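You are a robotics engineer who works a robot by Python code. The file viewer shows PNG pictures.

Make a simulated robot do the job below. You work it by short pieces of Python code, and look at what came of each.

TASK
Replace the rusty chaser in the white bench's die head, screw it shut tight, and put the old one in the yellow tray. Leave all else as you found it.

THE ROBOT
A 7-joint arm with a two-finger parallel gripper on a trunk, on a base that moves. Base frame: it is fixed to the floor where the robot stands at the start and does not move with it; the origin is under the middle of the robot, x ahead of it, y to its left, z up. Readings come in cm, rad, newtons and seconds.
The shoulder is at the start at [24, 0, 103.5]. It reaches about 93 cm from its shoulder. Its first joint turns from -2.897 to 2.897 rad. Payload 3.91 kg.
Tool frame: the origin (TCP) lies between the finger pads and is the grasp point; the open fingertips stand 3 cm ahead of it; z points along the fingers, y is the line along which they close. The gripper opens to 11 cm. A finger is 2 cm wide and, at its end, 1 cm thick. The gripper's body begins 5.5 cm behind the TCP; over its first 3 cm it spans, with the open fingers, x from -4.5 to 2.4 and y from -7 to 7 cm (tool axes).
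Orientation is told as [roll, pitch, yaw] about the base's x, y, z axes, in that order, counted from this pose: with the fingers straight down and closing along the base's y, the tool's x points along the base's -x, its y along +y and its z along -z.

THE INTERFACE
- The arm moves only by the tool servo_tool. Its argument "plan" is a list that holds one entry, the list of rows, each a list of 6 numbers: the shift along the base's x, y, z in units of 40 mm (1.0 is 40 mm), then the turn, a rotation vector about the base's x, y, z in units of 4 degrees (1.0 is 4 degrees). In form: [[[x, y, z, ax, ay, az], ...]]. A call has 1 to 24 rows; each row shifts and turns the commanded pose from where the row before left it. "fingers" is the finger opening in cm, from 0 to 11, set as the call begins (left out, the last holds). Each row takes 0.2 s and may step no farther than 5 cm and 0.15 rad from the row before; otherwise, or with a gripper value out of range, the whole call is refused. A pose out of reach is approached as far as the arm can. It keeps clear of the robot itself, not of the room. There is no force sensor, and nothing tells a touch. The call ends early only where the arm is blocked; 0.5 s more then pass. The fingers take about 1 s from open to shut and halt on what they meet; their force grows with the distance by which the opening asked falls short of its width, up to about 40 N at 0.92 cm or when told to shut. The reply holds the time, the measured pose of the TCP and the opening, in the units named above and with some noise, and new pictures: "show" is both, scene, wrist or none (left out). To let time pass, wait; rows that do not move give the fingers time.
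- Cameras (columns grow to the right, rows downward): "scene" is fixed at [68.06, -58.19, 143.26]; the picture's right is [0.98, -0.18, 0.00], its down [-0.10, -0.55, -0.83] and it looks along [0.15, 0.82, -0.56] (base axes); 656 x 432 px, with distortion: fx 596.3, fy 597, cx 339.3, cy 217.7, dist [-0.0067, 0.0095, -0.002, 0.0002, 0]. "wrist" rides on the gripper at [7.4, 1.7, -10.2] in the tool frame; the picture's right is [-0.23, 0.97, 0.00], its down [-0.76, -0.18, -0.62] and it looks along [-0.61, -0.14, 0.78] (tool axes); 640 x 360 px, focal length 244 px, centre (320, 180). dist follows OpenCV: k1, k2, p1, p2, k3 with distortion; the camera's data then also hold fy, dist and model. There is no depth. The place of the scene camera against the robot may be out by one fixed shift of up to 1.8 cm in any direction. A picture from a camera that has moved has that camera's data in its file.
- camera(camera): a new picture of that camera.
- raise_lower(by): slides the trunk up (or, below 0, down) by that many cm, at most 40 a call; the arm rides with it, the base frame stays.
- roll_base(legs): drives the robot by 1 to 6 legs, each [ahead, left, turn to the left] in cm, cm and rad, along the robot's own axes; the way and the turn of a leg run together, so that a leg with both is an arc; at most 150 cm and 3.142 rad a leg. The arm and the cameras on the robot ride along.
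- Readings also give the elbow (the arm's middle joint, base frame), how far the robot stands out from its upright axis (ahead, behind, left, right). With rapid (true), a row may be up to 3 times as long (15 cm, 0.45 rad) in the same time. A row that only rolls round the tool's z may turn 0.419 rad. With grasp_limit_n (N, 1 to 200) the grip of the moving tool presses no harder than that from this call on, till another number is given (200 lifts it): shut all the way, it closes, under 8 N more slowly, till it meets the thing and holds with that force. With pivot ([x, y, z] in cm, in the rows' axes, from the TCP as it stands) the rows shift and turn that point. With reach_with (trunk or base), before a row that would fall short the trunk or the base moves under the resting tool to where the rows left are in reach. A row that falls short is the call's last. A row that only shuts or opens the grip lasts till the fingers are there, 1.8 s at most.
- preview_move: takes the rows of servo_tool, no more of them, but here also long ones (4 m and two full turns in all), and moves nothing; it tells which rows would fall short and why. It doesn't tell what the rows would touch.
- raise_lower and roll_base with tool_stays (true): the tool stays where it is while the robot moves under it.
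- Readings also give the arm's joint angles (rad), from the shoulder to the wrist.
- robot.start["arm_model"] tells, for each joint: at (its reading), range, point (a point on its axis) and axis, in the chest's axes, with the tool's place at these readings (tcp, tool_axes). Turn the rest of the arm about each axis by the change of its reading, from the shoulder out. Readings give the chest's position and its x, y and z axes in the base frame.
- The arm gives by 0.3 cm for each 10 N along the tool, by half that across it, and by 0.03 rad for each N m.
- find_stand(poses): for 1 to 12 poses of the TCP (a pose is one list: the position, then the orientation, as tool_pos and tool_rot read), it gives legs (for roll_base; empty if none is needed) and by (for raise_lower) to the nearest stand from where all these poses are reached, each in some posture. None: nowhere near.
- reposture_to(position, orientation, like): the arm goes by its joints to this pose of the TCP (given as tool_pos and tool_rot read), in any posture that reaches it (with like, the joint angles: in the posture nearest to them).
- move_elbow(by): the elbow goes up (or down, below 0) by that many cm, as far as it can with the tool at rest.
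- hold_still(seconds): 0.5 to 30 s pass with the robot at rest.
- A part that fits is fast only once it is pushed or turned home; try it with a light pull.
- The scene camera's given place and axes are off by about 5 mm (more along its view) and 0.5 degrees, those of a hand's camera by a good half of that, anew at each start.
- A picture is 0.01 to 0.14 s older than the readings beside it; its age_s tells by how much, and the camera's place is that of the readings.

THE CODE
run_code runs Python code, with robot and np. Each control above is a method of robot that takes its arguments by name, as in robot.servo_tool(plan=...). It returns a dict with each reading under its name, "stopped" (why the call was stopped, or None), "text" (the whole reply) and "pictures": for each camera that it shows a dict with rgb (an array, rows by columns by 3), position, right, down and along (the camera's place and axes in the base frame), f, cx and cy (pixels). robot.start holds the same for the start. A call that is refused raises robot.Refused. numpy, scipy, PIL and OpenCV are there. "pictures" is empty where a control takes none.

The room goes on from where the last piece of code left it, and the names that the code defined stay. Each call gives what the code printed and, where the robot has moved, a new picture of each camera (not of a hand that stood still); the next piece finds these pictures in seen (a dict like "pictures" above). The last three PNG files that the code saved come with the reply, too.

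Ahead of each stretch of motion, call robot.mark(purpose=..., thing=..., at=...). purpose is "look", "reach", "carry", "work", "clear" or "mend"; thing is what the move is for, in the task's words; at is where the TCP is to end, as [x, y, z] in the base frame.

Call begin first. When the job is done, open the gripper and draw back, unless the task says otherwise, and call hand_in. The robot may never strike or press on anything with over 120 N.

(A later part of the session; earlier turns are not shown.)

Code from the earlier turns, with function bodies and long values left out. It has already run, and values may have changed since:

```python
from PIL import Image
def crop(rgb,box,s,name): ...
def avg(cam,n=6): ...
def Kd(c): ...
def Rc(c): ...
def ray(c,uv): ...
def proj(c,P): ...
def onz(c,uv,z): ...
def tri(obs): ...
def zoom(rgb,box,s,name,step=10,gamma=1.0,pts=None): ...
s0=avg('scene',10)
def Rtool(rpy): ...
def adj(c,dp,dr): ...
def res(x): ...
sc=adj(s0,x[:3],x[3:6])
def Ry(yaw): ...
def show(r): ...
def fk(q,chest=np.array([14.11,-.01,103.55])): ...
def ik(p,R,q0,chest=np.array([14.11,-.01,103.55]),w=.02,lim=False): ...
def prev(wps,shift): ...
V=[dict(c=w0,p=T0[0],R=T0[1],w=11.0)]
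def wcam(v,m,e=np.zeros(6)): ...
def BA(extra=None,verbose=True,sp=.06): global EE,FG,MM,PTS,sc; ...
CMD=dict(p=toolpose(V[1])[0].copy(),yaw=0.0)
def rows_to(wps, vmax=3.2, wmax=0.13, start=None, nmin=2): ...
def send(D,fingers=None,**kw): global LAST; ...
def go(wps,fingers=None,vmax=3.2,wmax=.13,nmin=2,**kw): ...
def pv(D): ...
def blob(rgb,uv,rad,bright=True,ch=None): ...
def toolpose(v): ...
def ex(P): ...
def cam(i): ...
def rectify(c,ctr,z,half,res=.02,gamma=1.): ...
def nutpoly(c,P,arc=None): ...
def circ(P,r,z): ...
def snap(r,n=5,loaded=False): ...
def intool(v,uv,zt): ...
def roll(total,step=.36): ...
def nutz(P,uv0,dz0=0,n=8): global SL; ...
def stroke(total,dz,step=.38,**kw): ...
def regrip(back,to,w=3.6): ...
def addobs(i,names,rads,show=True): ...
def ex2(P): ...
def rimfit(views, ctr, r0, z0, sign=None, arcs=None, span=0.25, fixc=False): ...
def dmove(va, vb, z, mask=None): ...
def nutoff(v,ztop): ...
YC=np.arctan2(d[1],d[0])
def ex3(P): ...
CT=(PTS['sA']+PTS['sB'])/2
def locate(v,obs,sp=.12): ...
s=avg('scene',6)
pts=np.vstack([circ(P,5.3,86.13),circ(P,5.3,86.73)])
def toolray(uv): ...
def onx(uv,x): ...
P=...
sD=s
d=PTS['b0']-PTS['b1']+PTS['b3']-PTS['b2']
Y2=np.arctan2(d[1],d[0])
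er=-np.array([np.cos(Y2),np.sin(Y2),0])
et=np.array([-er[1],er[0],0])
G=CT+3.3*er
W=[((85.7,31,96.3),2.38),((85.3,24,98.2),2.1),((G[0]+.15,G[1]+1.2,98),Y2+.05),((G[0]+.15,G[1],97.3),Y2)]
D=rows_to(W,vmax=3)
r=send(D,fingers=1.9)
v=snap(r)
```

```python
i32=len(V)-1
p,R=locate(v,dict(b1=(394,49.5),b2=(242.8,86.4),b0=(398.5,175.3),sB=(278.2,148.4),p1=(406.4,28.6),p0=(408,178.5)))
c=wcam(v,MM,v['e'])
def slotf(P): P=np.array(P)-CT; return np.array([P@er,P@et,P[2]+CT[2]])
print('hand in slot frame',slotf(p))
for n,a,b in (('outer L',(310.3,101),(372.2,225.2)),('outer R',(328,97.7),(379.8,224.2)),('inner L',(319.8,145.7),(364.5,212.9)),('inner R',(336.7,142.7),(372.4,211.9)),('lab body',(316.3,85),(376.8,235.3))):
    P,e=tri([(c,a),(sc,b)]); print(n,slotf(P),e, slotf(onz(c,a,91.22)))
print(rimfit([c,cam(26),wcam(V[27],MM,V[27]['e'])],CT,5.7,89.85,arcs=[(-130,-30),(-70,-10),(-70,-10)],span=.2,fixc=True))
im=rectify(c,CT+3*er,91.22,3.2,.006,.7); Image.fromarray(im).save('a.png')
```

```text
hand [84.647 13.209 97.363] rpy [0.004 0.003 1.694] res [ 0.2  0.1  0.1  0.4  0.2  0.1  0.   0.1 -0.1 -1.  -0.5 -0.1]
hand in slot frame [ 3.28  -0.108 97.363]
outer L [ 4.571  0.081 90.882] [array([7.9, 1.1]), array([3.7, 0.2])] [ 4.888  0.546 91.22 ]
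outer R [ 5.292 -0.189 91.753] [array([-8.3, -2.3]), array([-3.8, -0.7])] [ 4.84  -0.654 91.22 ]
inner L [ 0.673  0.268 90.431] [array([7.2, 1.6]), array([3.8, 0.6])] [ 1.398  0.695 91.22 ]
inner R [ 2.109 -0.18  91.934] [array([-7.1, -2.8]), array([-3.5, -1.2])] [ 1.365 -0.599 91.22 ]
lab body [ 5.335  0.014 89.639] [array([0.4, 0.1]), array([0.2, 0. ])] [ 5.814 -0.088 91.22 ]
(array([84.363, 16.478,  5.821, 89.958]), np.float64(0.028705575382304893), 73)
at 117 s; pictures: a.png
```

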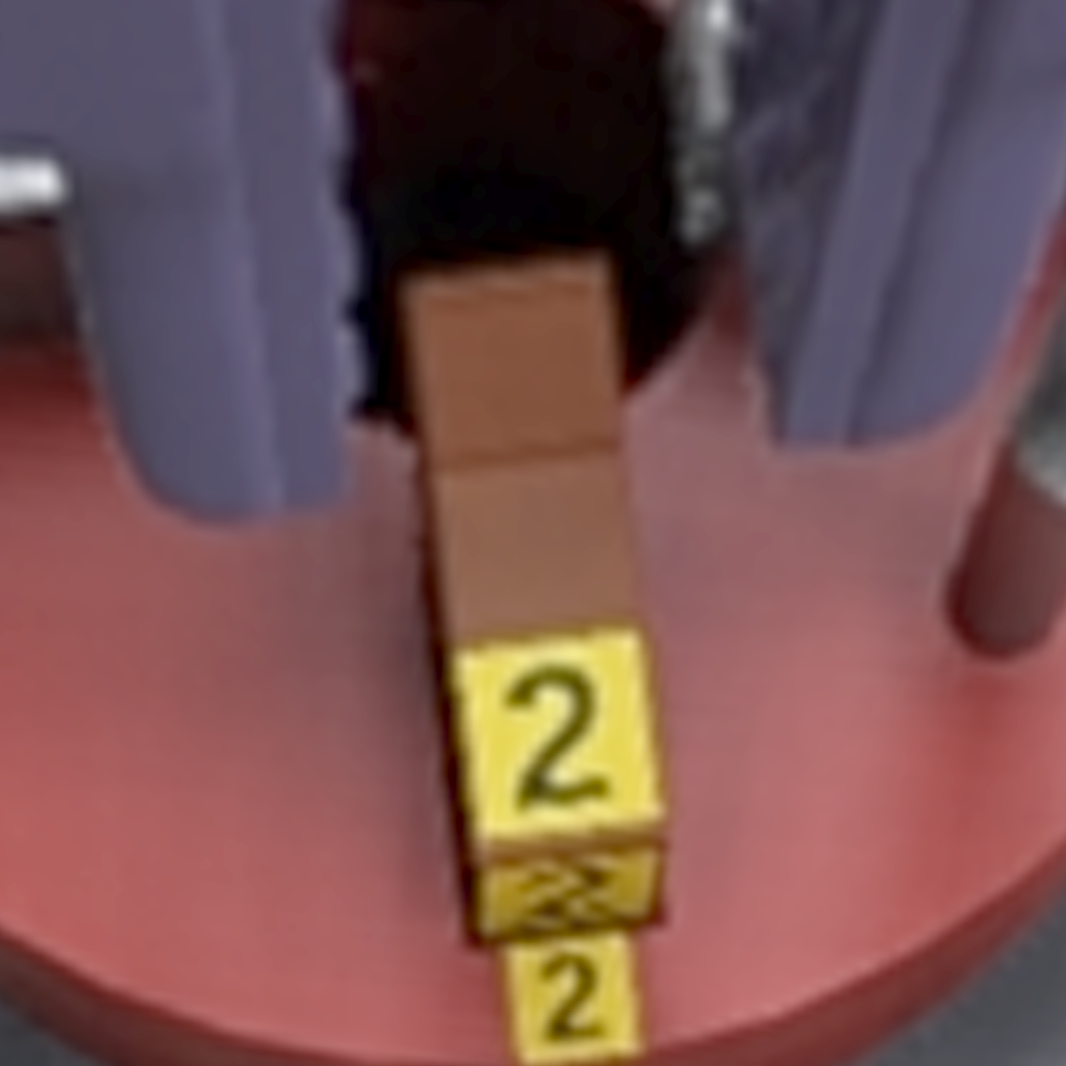

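```python
T=CMD['p']+.10*et+.12*er; T[2]=93.15
robot.mark(purpose='reach',thing='rusty chaser',at=T.tolist())
r=go([(T,Y2)],vmax=1.4); v=snap(r)
zoom(v['c']['rgb'],(200,0,460,230),4.5,'a.png',gamma=.6,pts=proj(wcam(v,MM),list(PTS.values())))
```

```text
t 118.5 cmd [85.02  13.095 93.15 ] 1.691 meas [84.98, 13.02, 93.26] [0.005, 0.001, 1.693] dyaw 0.002 w 1.87 q [-0.904, 1.737, 1.41, 1.969, 1.349, 1.653, 0.361] chest [30.82, 17.46, 103.52]
["joints allow a turn about the tool's z of: [2.618, -3.491]"]
view 33 tool from cam [84.889 13.133 93.216]
at 119 s; pictures: scene, wrist, a.png
```

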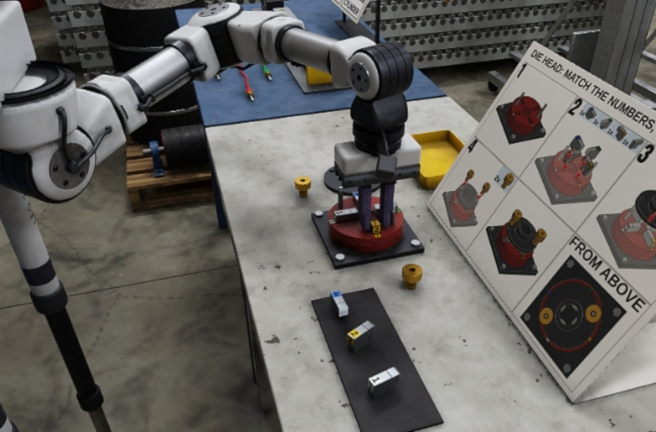

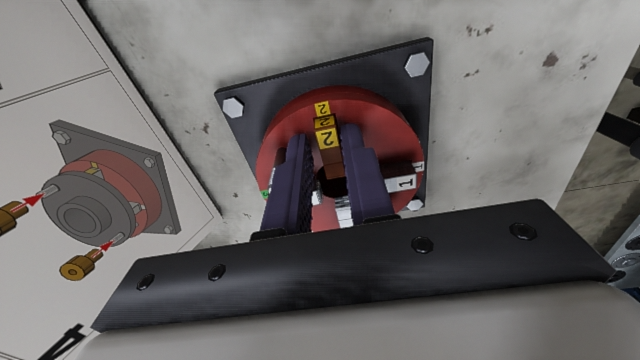

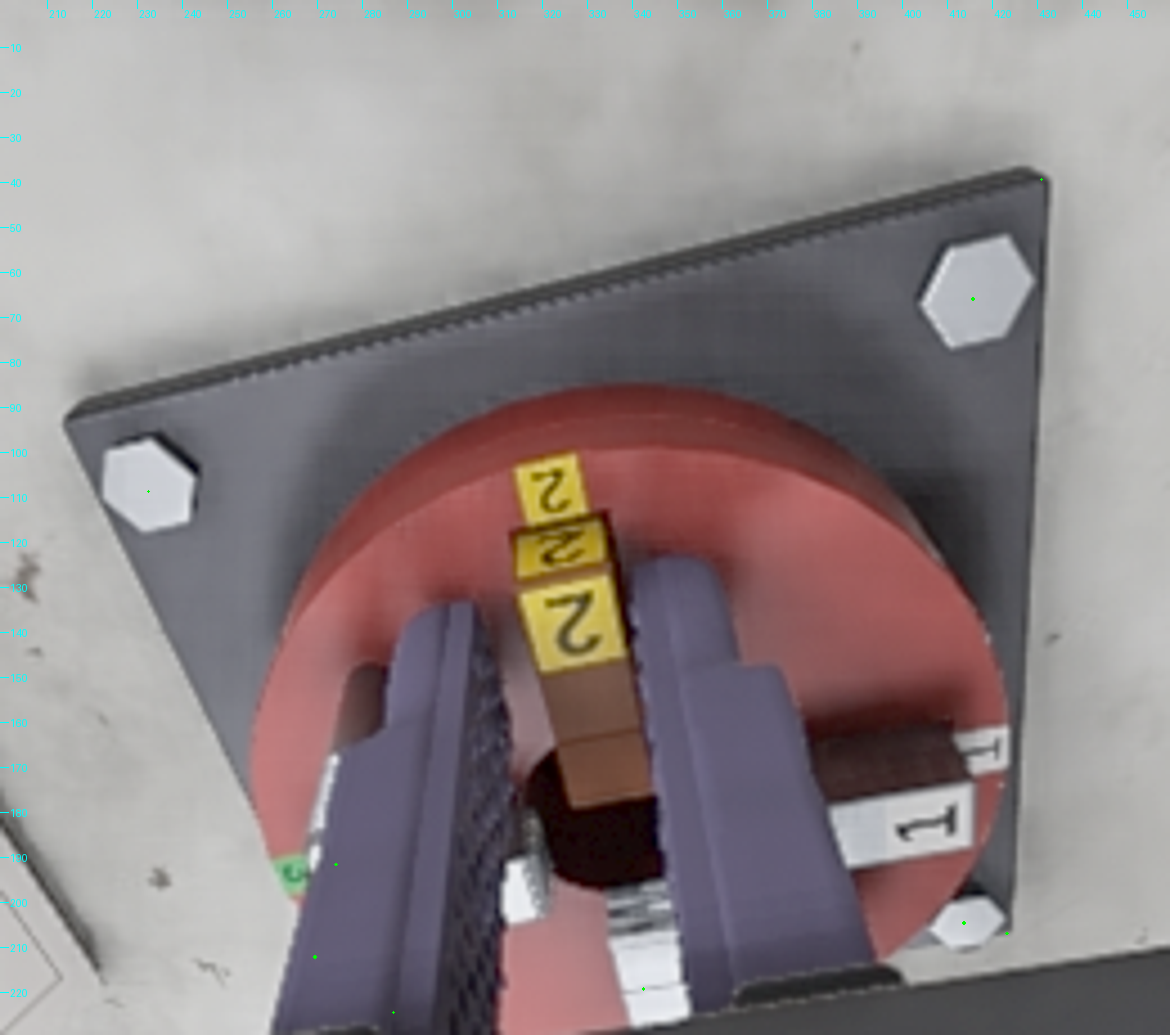

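```python
p,R=locate(v,dict(b1=(416.6,64.5),b2=(232.2,107.3),b0=(414.7,204.3),p1=(432.7,39.3),p0=(424.2,206.7)))
sf=slotf(p); print(sf)
robot.mark(purpose='work',thing='rusty chaser',at=(CMD['p']-sf[1]*et).tolist())
r=send([[*(-sf[1]*et),0],[0,0,0,0],[0,0,0,0]],fingers=0); v=snap(r,loaded=True); iOld=len(V)-1
zoom(v['c']['rgb'],(200,0,460,230),4.5,'a.png',gamma=.6,pts=proj(wcam(v,MM),list(PTS.values())))
# tray
for uv in [(394.5,138),(448,130.5),(423.5,177)]: print(onz(sc,uv,88.6))
zoom(V[17]['c']['rgb'],(480,0,640,200),5,'b.png',gamma=.8)
zoom(s0['rgb'],(380,115,480,200),9,'c.png',gamma=.8)
```

```text
hand [84.993 13.135 93.158] rpy [0.005 0.002 1.695] res [ 0.4  0.1  0.3  0.5 -0.2  0.1 -0.4 -1.5 -0.2  0. ]
[ 3.395  0.227 93.158]
t 119.2 cmd [84.795 13.068 93.15 ] 1.691 meas [84.74, 13.03, 93.24] [0.005, 0.001, 1.693] dyaw 0.002 w 1.16 q [-0.908, 1.738, 1.407, 1.977, 1.347, 1.653, 0.358] chest [30.81, 17.46, 103.52]
["joints allow a turn about the tool's z of: [2.618, -3.491]"]
view 34 tool from cam [84.621 13.154 93.328]
[95.817 43.183 88.6  ]
[107.021  44.465  88.6  ]
[97.084 27.867 88.6  ]
at 119 s; pictures: scene, wrist, a.png, b.png, c.png
```

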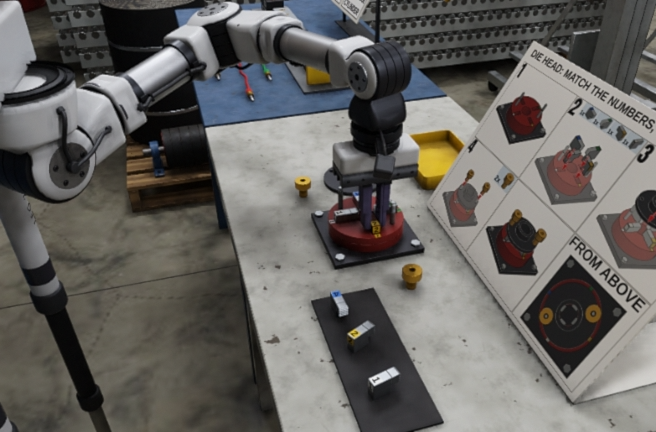

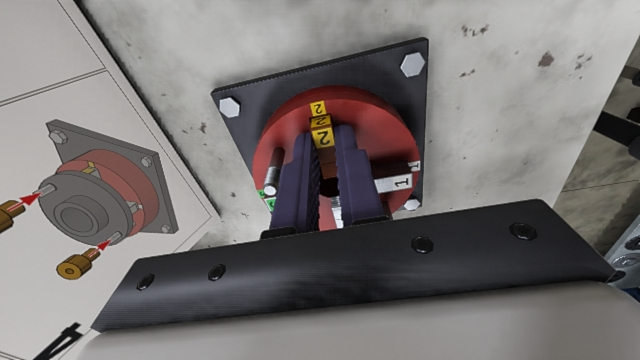

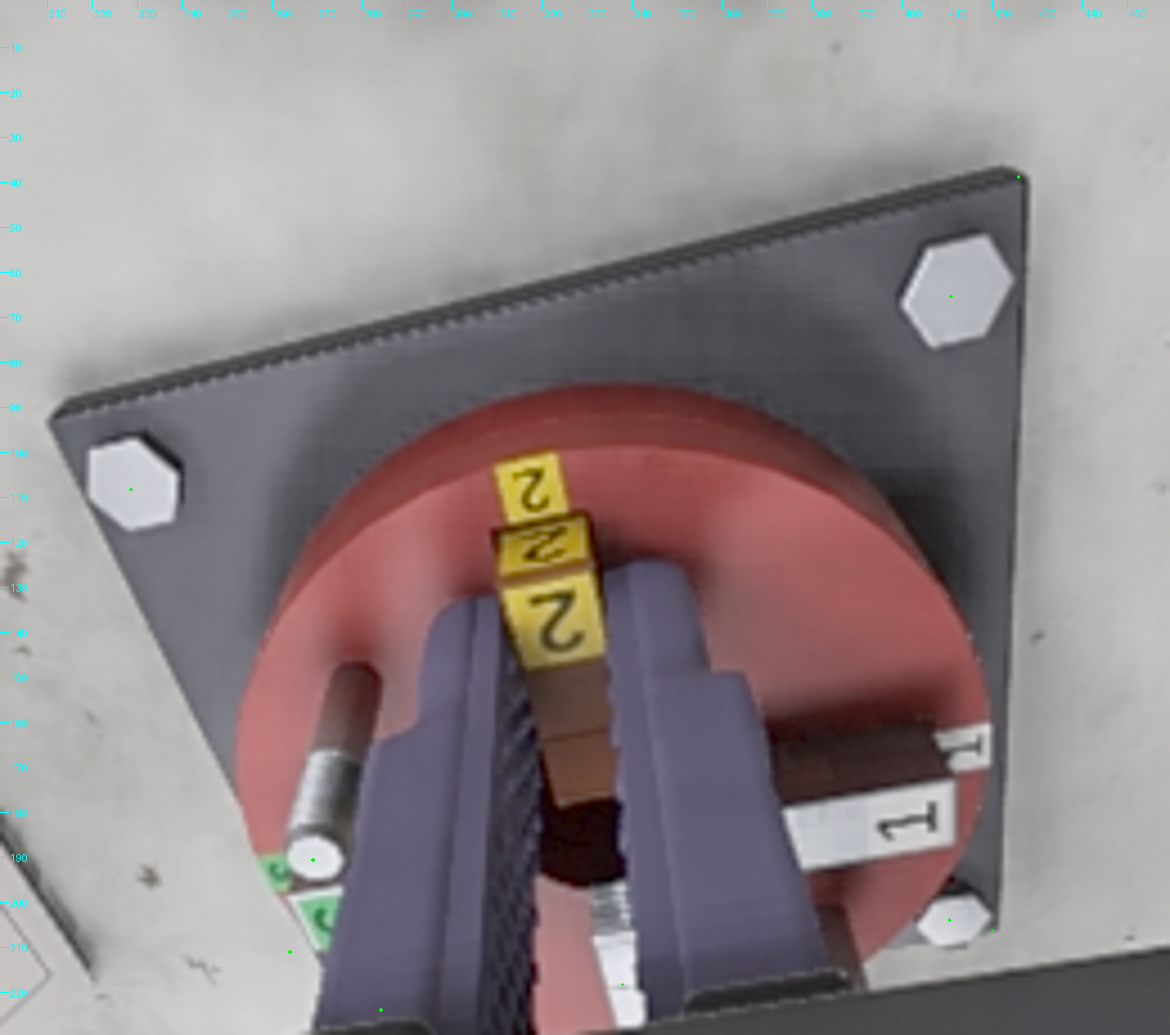

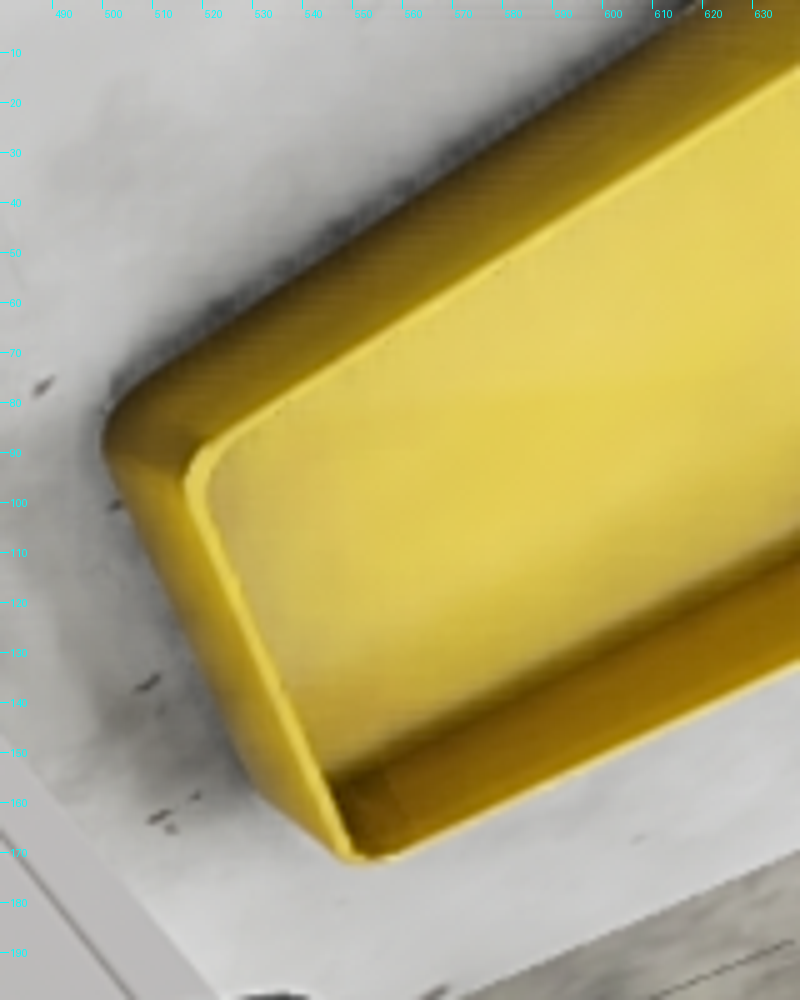

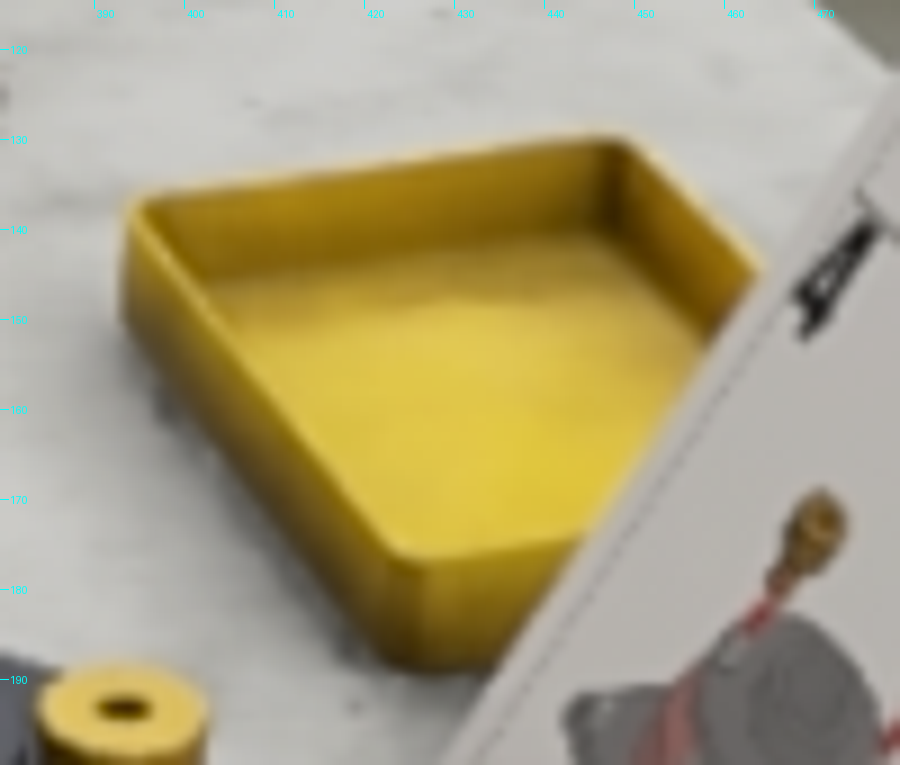

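```python
p,R=locate(v,dict(b1=(412.2,64.2),b2=(228.8,107),b0=(411.5,203.8),sB=(269.3,190),p1=(428,39)))
print(slotf(p))
robot.mark(purpose='carry',thing='rusty chaser',at=[84.8,13.07,96.6])
r=send([[0,0,.25,0],[0,0,.45,0],[0,0,.6,0],[0,0,.7,0],[0,0,.8,0],[0,0,.6,0]]); v=snap(r,loaded=True); s=avg('scene',6)
zoom(v['c']['rgb'],(200,0,460,230),4.5,'a.png',gamma=.6,pts=proj(wcam(v,MM),list(PTS.values())))
zoom(s['rgb'],(320,170,410,250),12,'b.png',gamma=.6)
```

```text
hand [84.735 13.165 93.229] rpy [0.005 0.002 1.695] res [ 0.1  0.   0.   0.3 -0.1  0.   0.3  0.1 -0.5 -1.4]
[ 3.334 -0.026 93.229]
t 120.7 cmd [84.795 13.068 96.55 ] 1.691 meas [84.54, 13.08, 96.62] [0.005, 0.001, 1.693] dyaw 0.002 w 1.15 q [-0.906, 1.78, 1.349, 1.95, 1.286, 1.695, 0.365] chest [30.82, 17.45, 103.52]
["joints allow a turn about the tool's z of: [2.618, -3.491]"]
view 35 tool from cam [84.557 13.243 96.624]
at 121 s; pictures: scene, wrist, a.png, b.png
```

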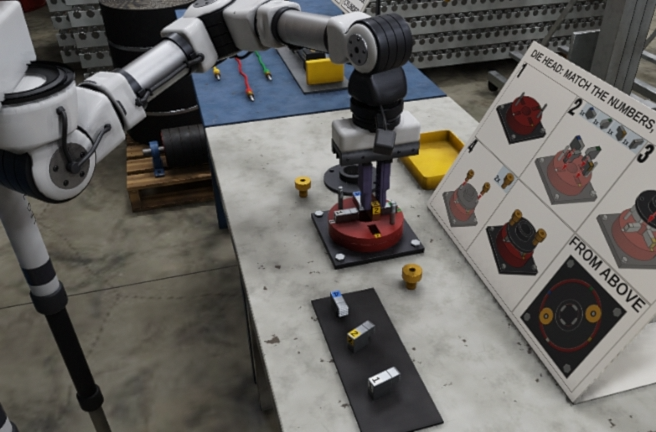

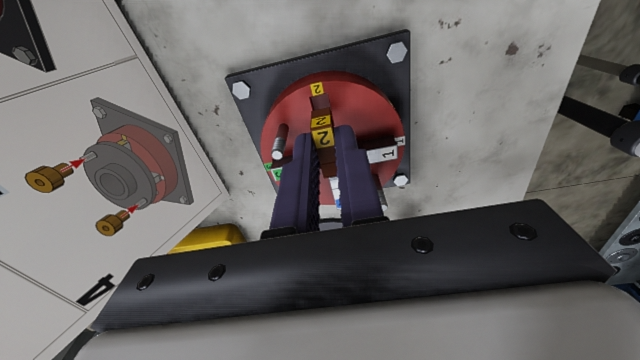

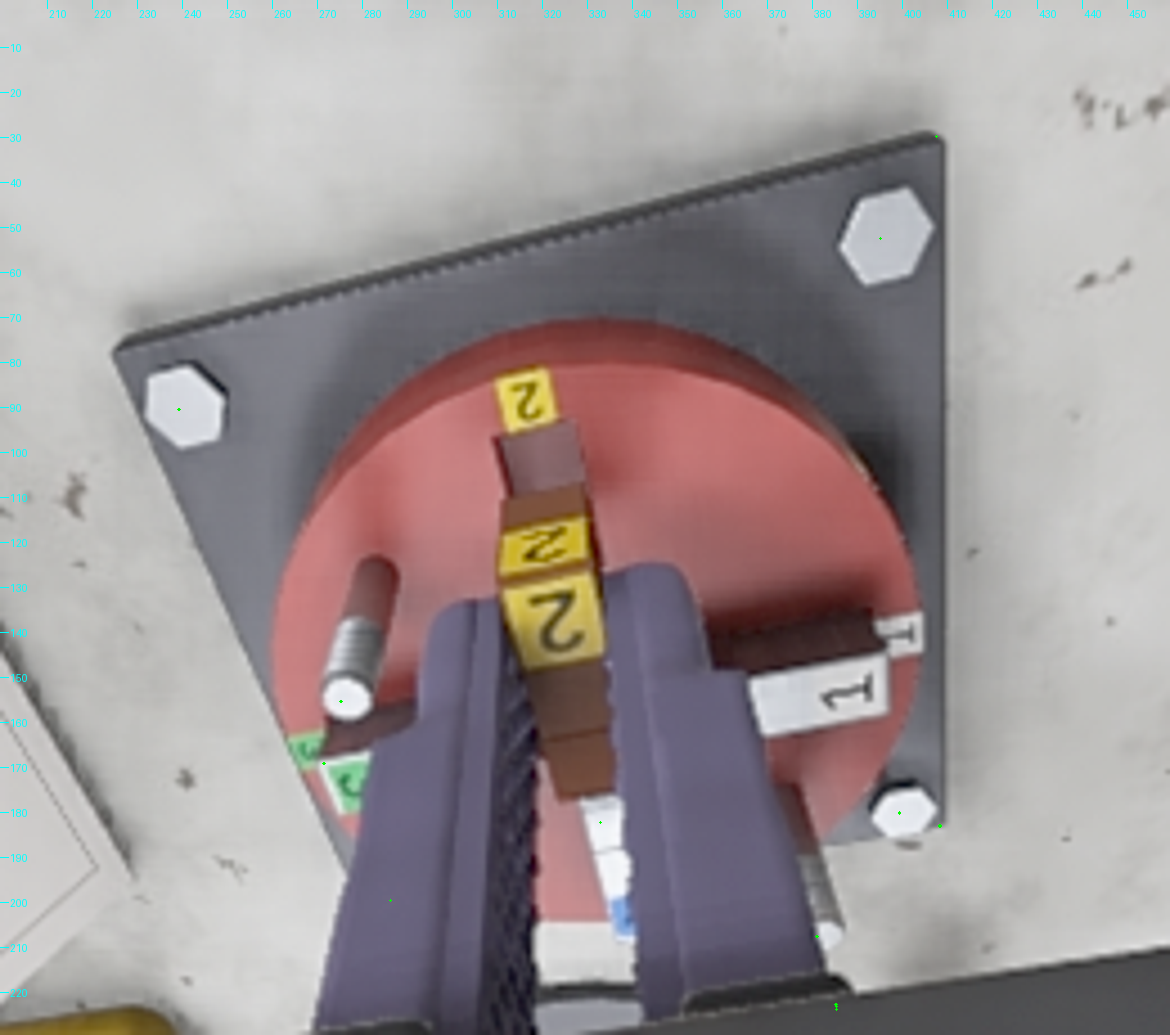

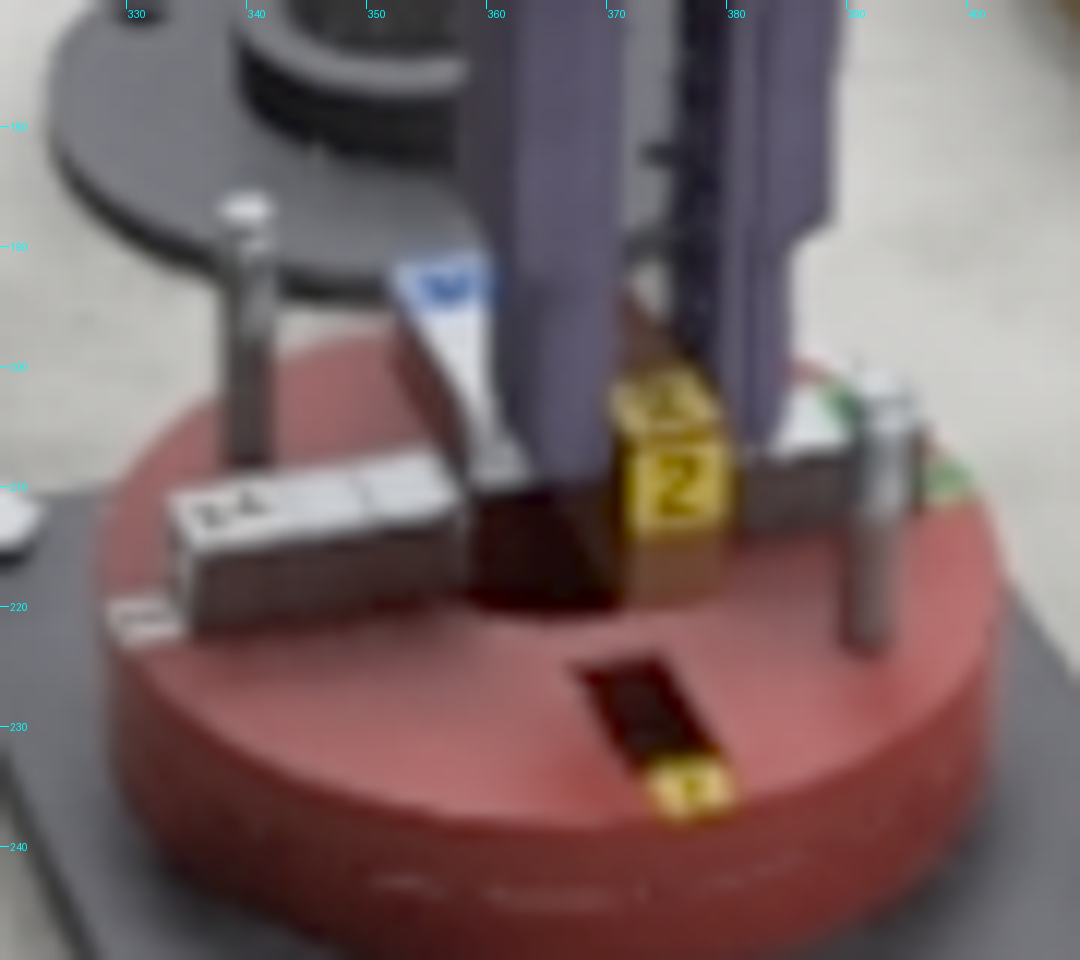

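```python
iOldUp=len(V)-1
def hray(uv):
    c=wcam(V[iOld],MM); p,R=toolpose(V[iOld]); return R.T@(c['position']-p), R.T@ray(c,uv)
def honx(uv,x): o,d=hray(uv); return o+d*(x-o[0])/d[0]
def honz(uv,z): o,d=hray(uv); return o+d*(z-o[2])/d[2]
a=honz((310.6,130),2.01); b=honz((331.3,126.2),2.01); print(a,b,honx((310.7,110.8),a[0]),honx((329,107.5),b[0]))
p=CMD['p'].copy()
W=[((p[0],p[1],98.6),Y2-.03),((86,15,100),1.6),((95,30,99.5),1.1),((100.2,36.4,96.5),.85),((100.8,37,94.5),.8),((100.8,37,91.8),.8)]
D=rows_to(W,vmax=3); D=np.vstack([D[:-1],D[-1]+[0,0,-.1,0],[0,0,-.35,0],[0,0,-.25,0]]); print(len(D),pv(D))
robot.mark(purpose='carry',thing='rusty chaser to the yellow tray',at=[100.8,37,91.1])
r=send(D); v=snap(r,loaded=True); s=avg('scene',6); sEmpty=s
zoom(v['c']['rgb'],(200,0,460,230),4.5,'a.png',gamma=.8)
zoom(s['rgb'],(380,100,480,200),9,'b.png',gamma=.8)
zoom(s['rgb'],(320,180,410,250),12,'c.png',gamma=.7)
```

```text
[ 1.53  -0.535  2.01 ] [1.496 0.593 2.01 ] [ 1.53  -0.614  4.628] [1.496 0.541 4.589]
16 every row is in reach
t 124.4 cmd [100.8  37.   91.1] 0.8 meas [100.8, 36.87, 91.29] [-0.001, 0.001, 0.801] dyaw 0.001 w 1.15 q [-0.915, 1.689, 1.51, 1.192, 1.484, 1.669, 2.054] chest [30.82, 17.46, 103.48]
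["joints allow a turn about the tool's z of: [0.873, -5.061]"]
view 36 tool from cam [100.774  37.152  91.217]
at 124 s; pictures: scene, wrist, a.png, b.png, c.png
```

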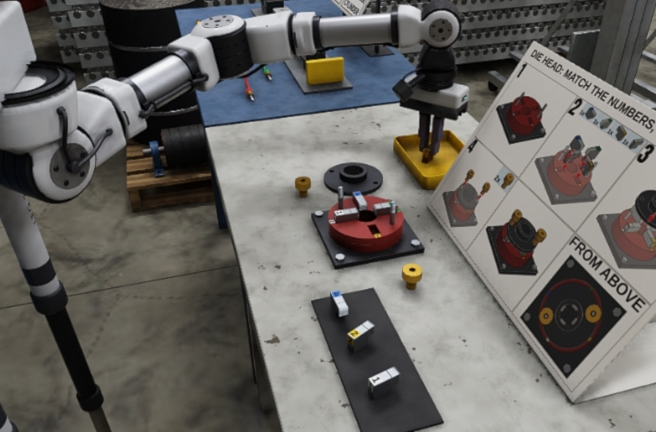

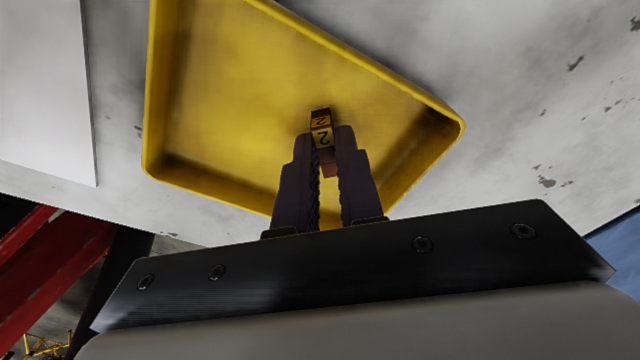

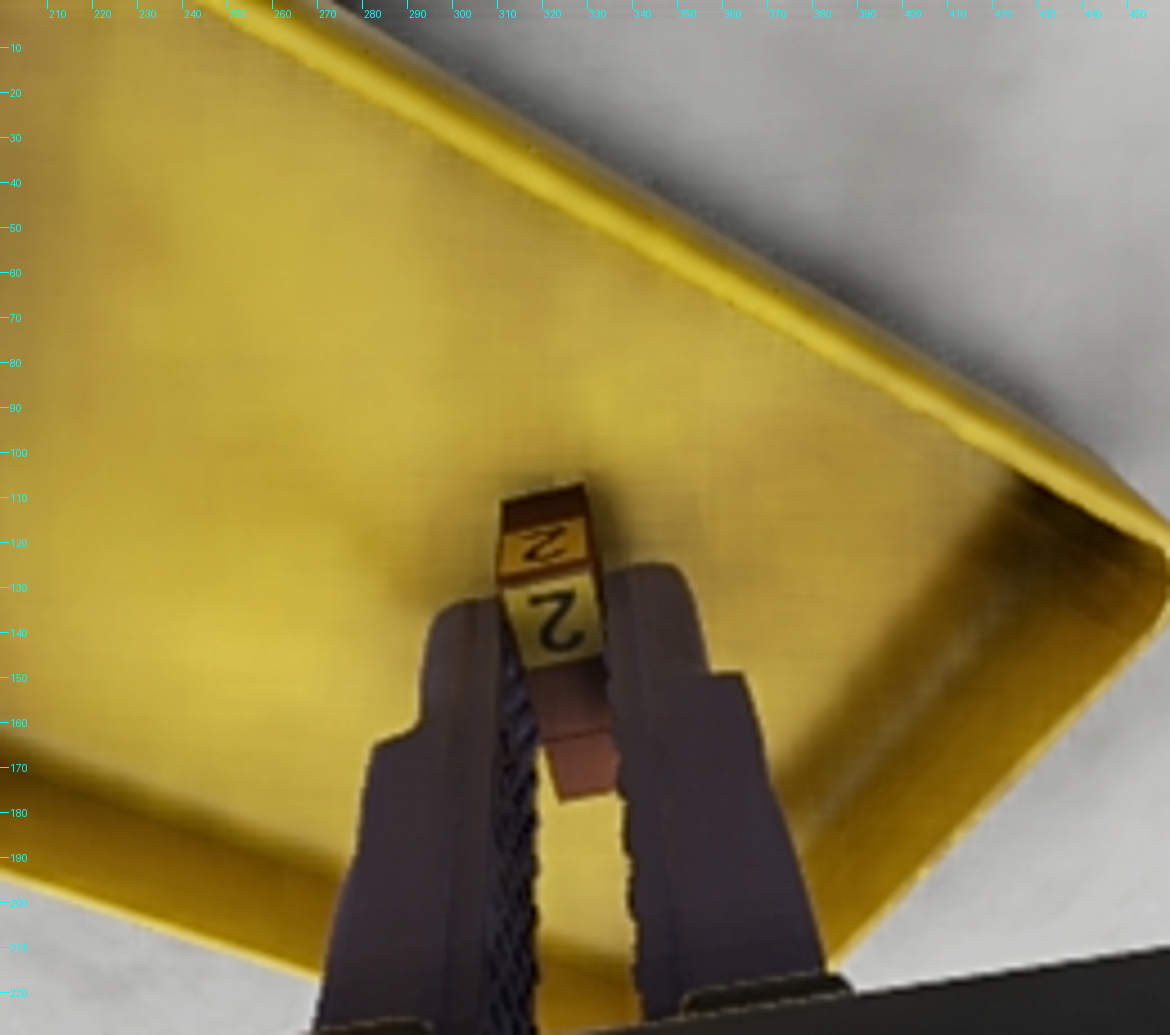

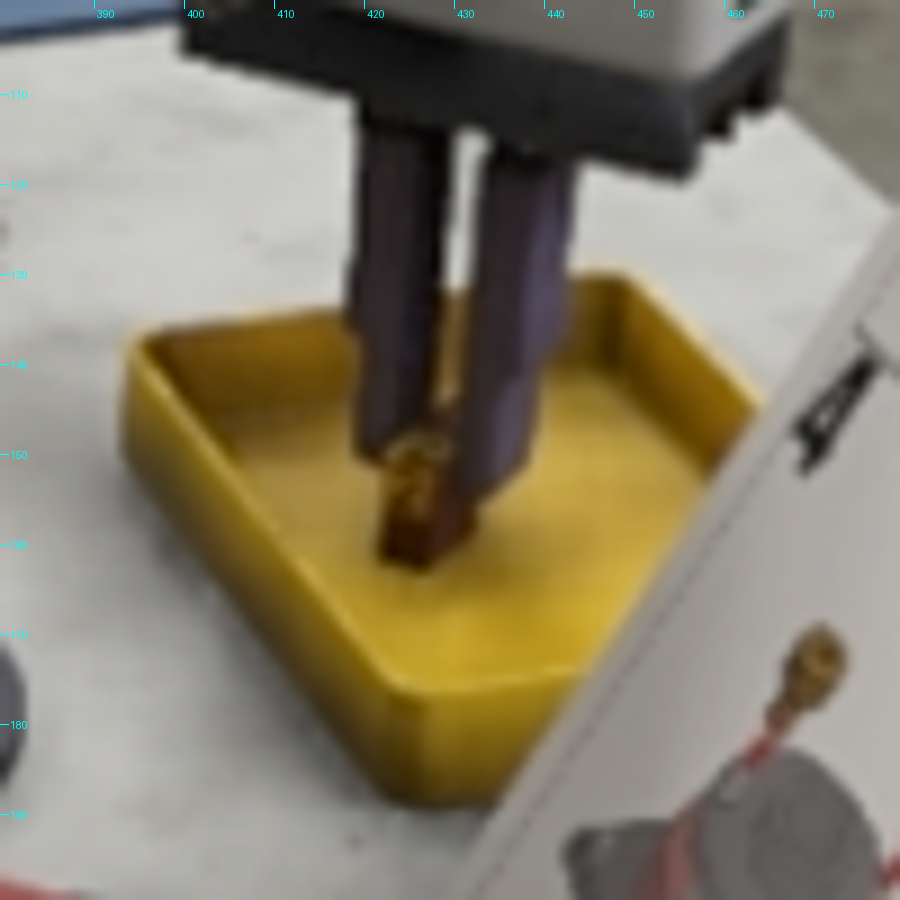

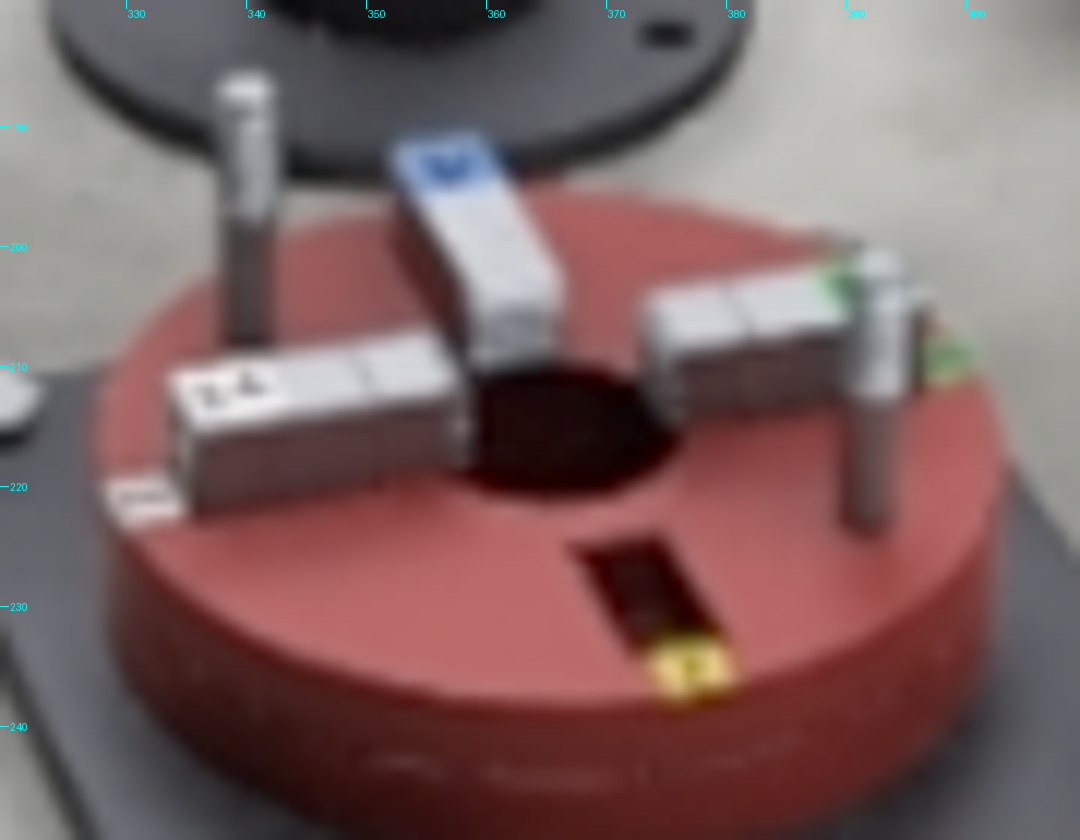

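```python
va=V[-1]
r=send([[0,0,-.2,0],[0,0,-.15,0]]); v=snap(r,loaded=True)
zoom(V[17]['c']['rgb'],(70,115,150,175),12,'a.png',gamma=.8)
zoom(sEmpty['rgb'],(335,308,390,360),16,'b.png',gamma=.8,step=5)
zoom(v['c']['rgb'],(260,80,400,200),6,'c.png',gamma=.8)
```

```text
t 125.0 cmd [100.8   37.    90.75] 0.8 meas [100.57, 36.99, 91.21] [-0.004, -0.003, 0.8] dyaw 0.000 w 1.15 q [-0.918, 1.686, 1.51, 1.197, 1.485, 1.663, 2.053] chest [30.79, 17.45, 103.5]
["joints allow a turn about the tool's z of: [0.873, -5.061]"]
view 37 tool from cam [100.556  37.094  91.216]
at 125 s; pictures: scene, wrist, a.png, b.png, c.png
```

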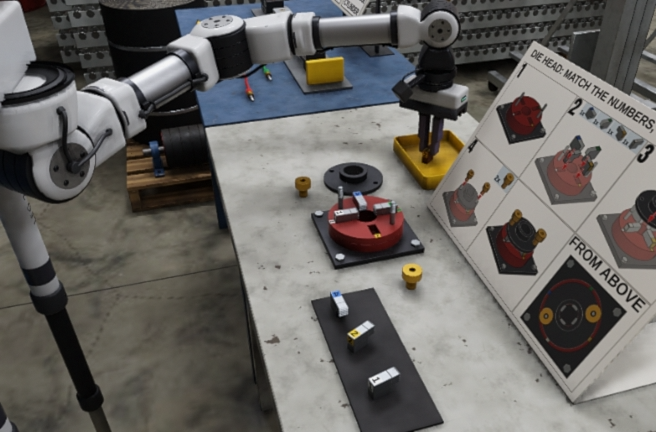

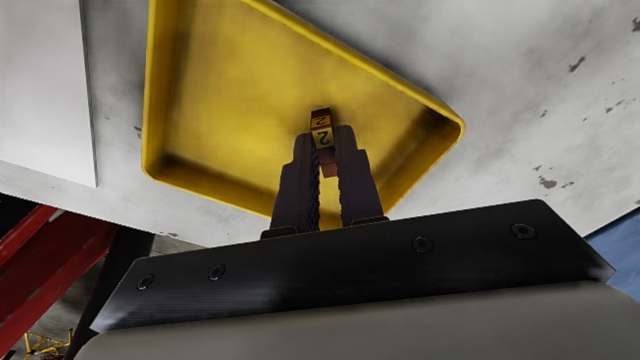

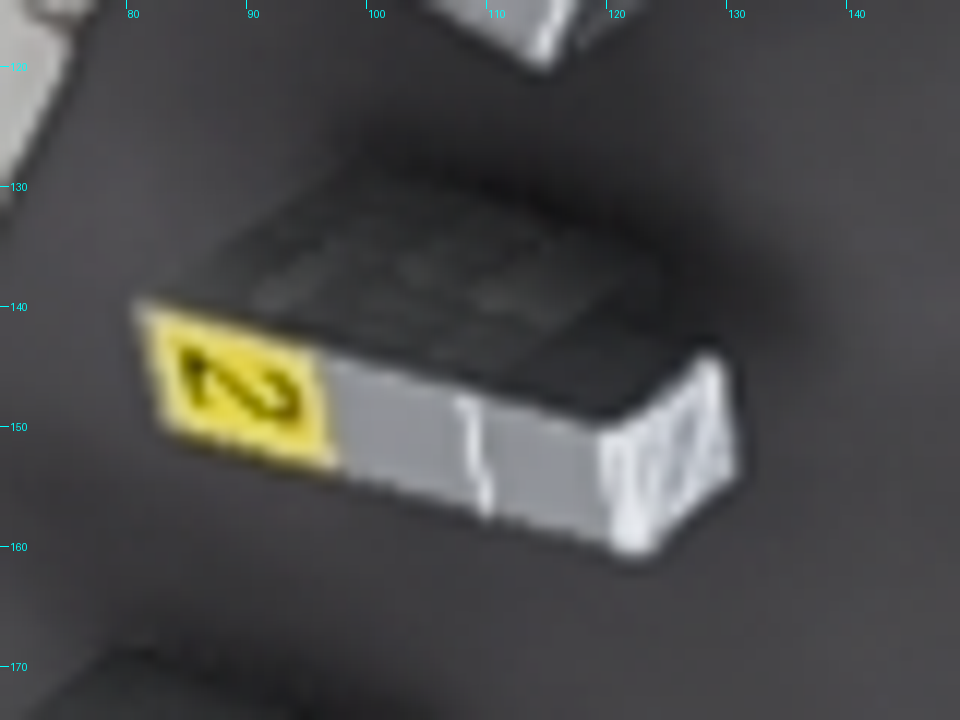

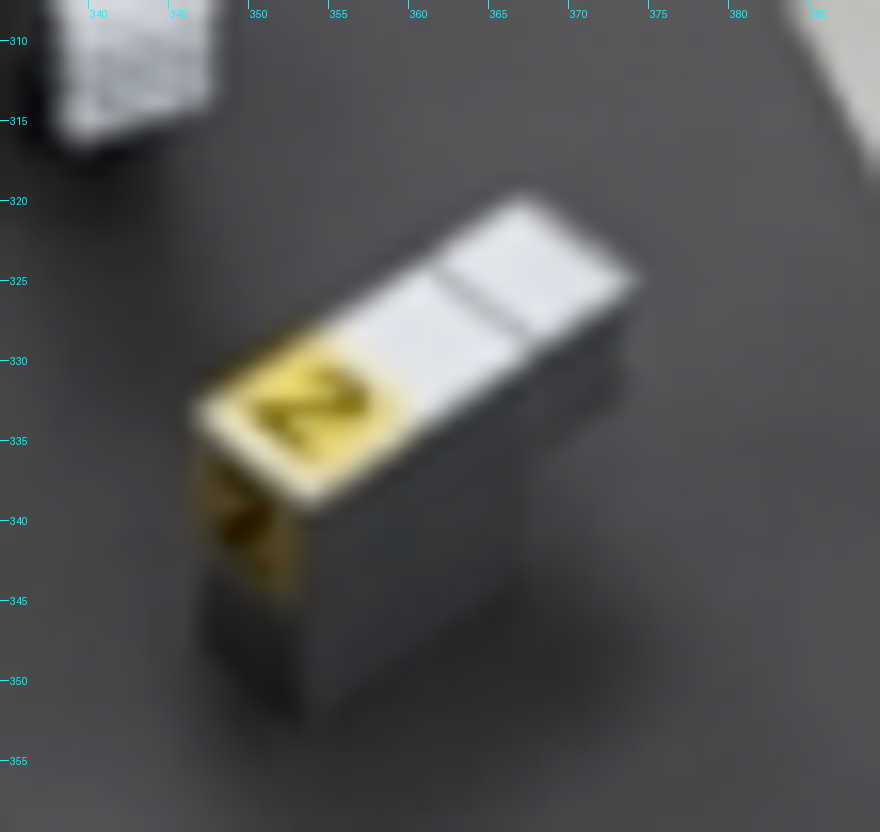

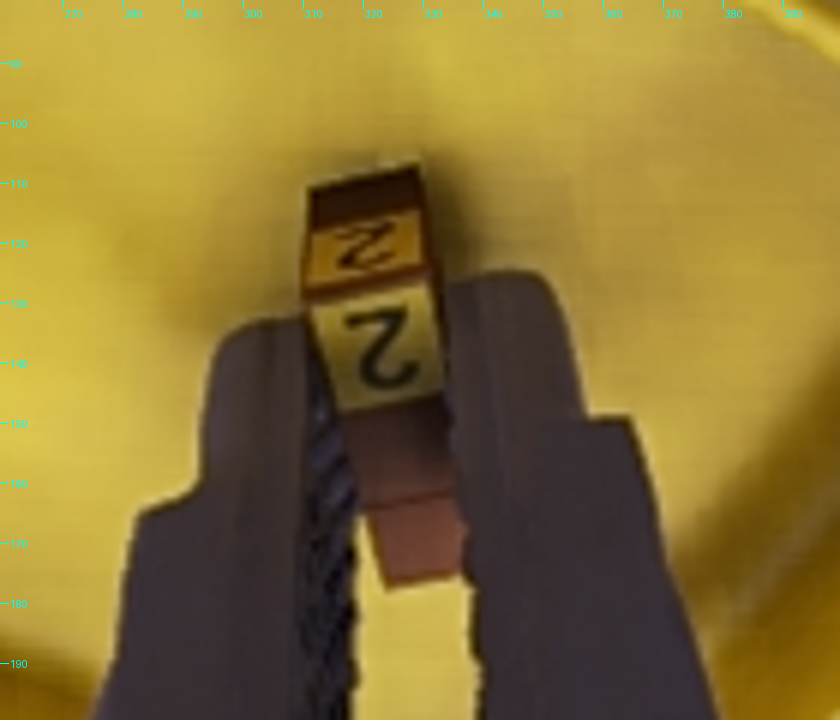

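```python
c17=cam(17); Cn=[]
for a,b in (((80.6,139.3),(346.4,333.2)),((83.2,150.3),(353.8,339.2)),((119.5,150.3),(367.3,319.3)),((121,160.6),(374.7,324.9))):
    P,e=tri([(c17,a),(sc,b)]); print(P,e); Cn.append(P)
Cn=np.array(Cn); o=(Cn[0]+Cn[1])/2; d=(Cn[2]+Cn[3])/2-o; YS=np.arctan2(d[1],d[0]); ds=np.array([np.cos(YS),np.sin(YS),0]); GS=o+1.45*ds; print(o,np.linalg.norm(d),YS,GS)
robot.mark(purpose='clear',thing='rusty chaser in the yellow tray',at=[100.8,37,95])
r=send([[-.05,0,.35,0],[0,0,0,0],[0,0,0,0]],fingers=3.0); v=snap(r)
zoom(v['c']['rgb'],(260,80,400,200),6,'c.png',gamma=.8)
W=[((100.7,37,94),.8),((99,35,97.5),.8),((92,25,99.5),.8),((85,9,99.5),YS),((GS[0]+.5,GS[1]+2,97),YS),((GS[0]+.1,GS[1],94.6),YS)]
D=rows_to(W,vmax=3.6); print(len(D),pv(D))
robot.mark(purpose='reach',thing='new chaser number 2',at=[GS[0],GS[1],94.6])
r=send(D); v=snap(r); s=avg('scene',6)
zoom(v['c']['rgb'],(200,0,460,230),4.5,'a.png',gamma=.8,pts=proj(wcam(v,MM),np.vstack([Cn,list(PTS.values())])))
zoom(s['rgb'],(380,100,480,200),9,'b.png',gamma=.8)
```

```text
[77.161 -6.959 89.082] [array([-0.3, -0.3]), array([0.3, 0. ])]
[77.849 -8.075 89.076] [array([-0.3, -0.2]), array([0.2, 0. ])]
[80.042 -5.141 89.155] [array([0.4, 0.3]), array([-0.3,  0. ])]
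[80.731 -6.241 89.146] [array([0.3, 0.3]), array([-0.3,  0. ])]
[77.505 -7.517 89.079] 3.412346623106242 0.5647744910501502 [78.73  -6.741 89.079]
t 125.7 cmd [100.75  37.    91.1 ] 0.8 meas [100.58, 36.98, 91.2] [0.002, 0.001, 0.802] dyaw 0.002 w 3.01 q [-0.913, 1.688, 1.511, 1.189, 1.482, 1.672, 2.056] chest [30.81, 17.46, 103.47]
["joints allow a turn about the tool's z of: [0.873, -5.061]"]
view 38 tool from cam [100.565  37.027  91.196]
18 every row is in reach
t 129.9 cmd [78.83  -6.741 94.6  ] 0.565 meas [78.74, -7.04, 94.89] [-0.001, -0.002, 0.566] dyaw 0.001 w 3.01 q [-0.431, 1.861, 1.454, 1.932, 1.262, 1.576, 1.058] chest [30.82, 17.46, 103.48]
["joints allow a turn about the tool's z of: [1.92, -4.189]"]
view 39 tool from cam [78.655 -6.817 94.894]
at 130 s; pictures: scene, wrist, c.png, a.png, b.png
```

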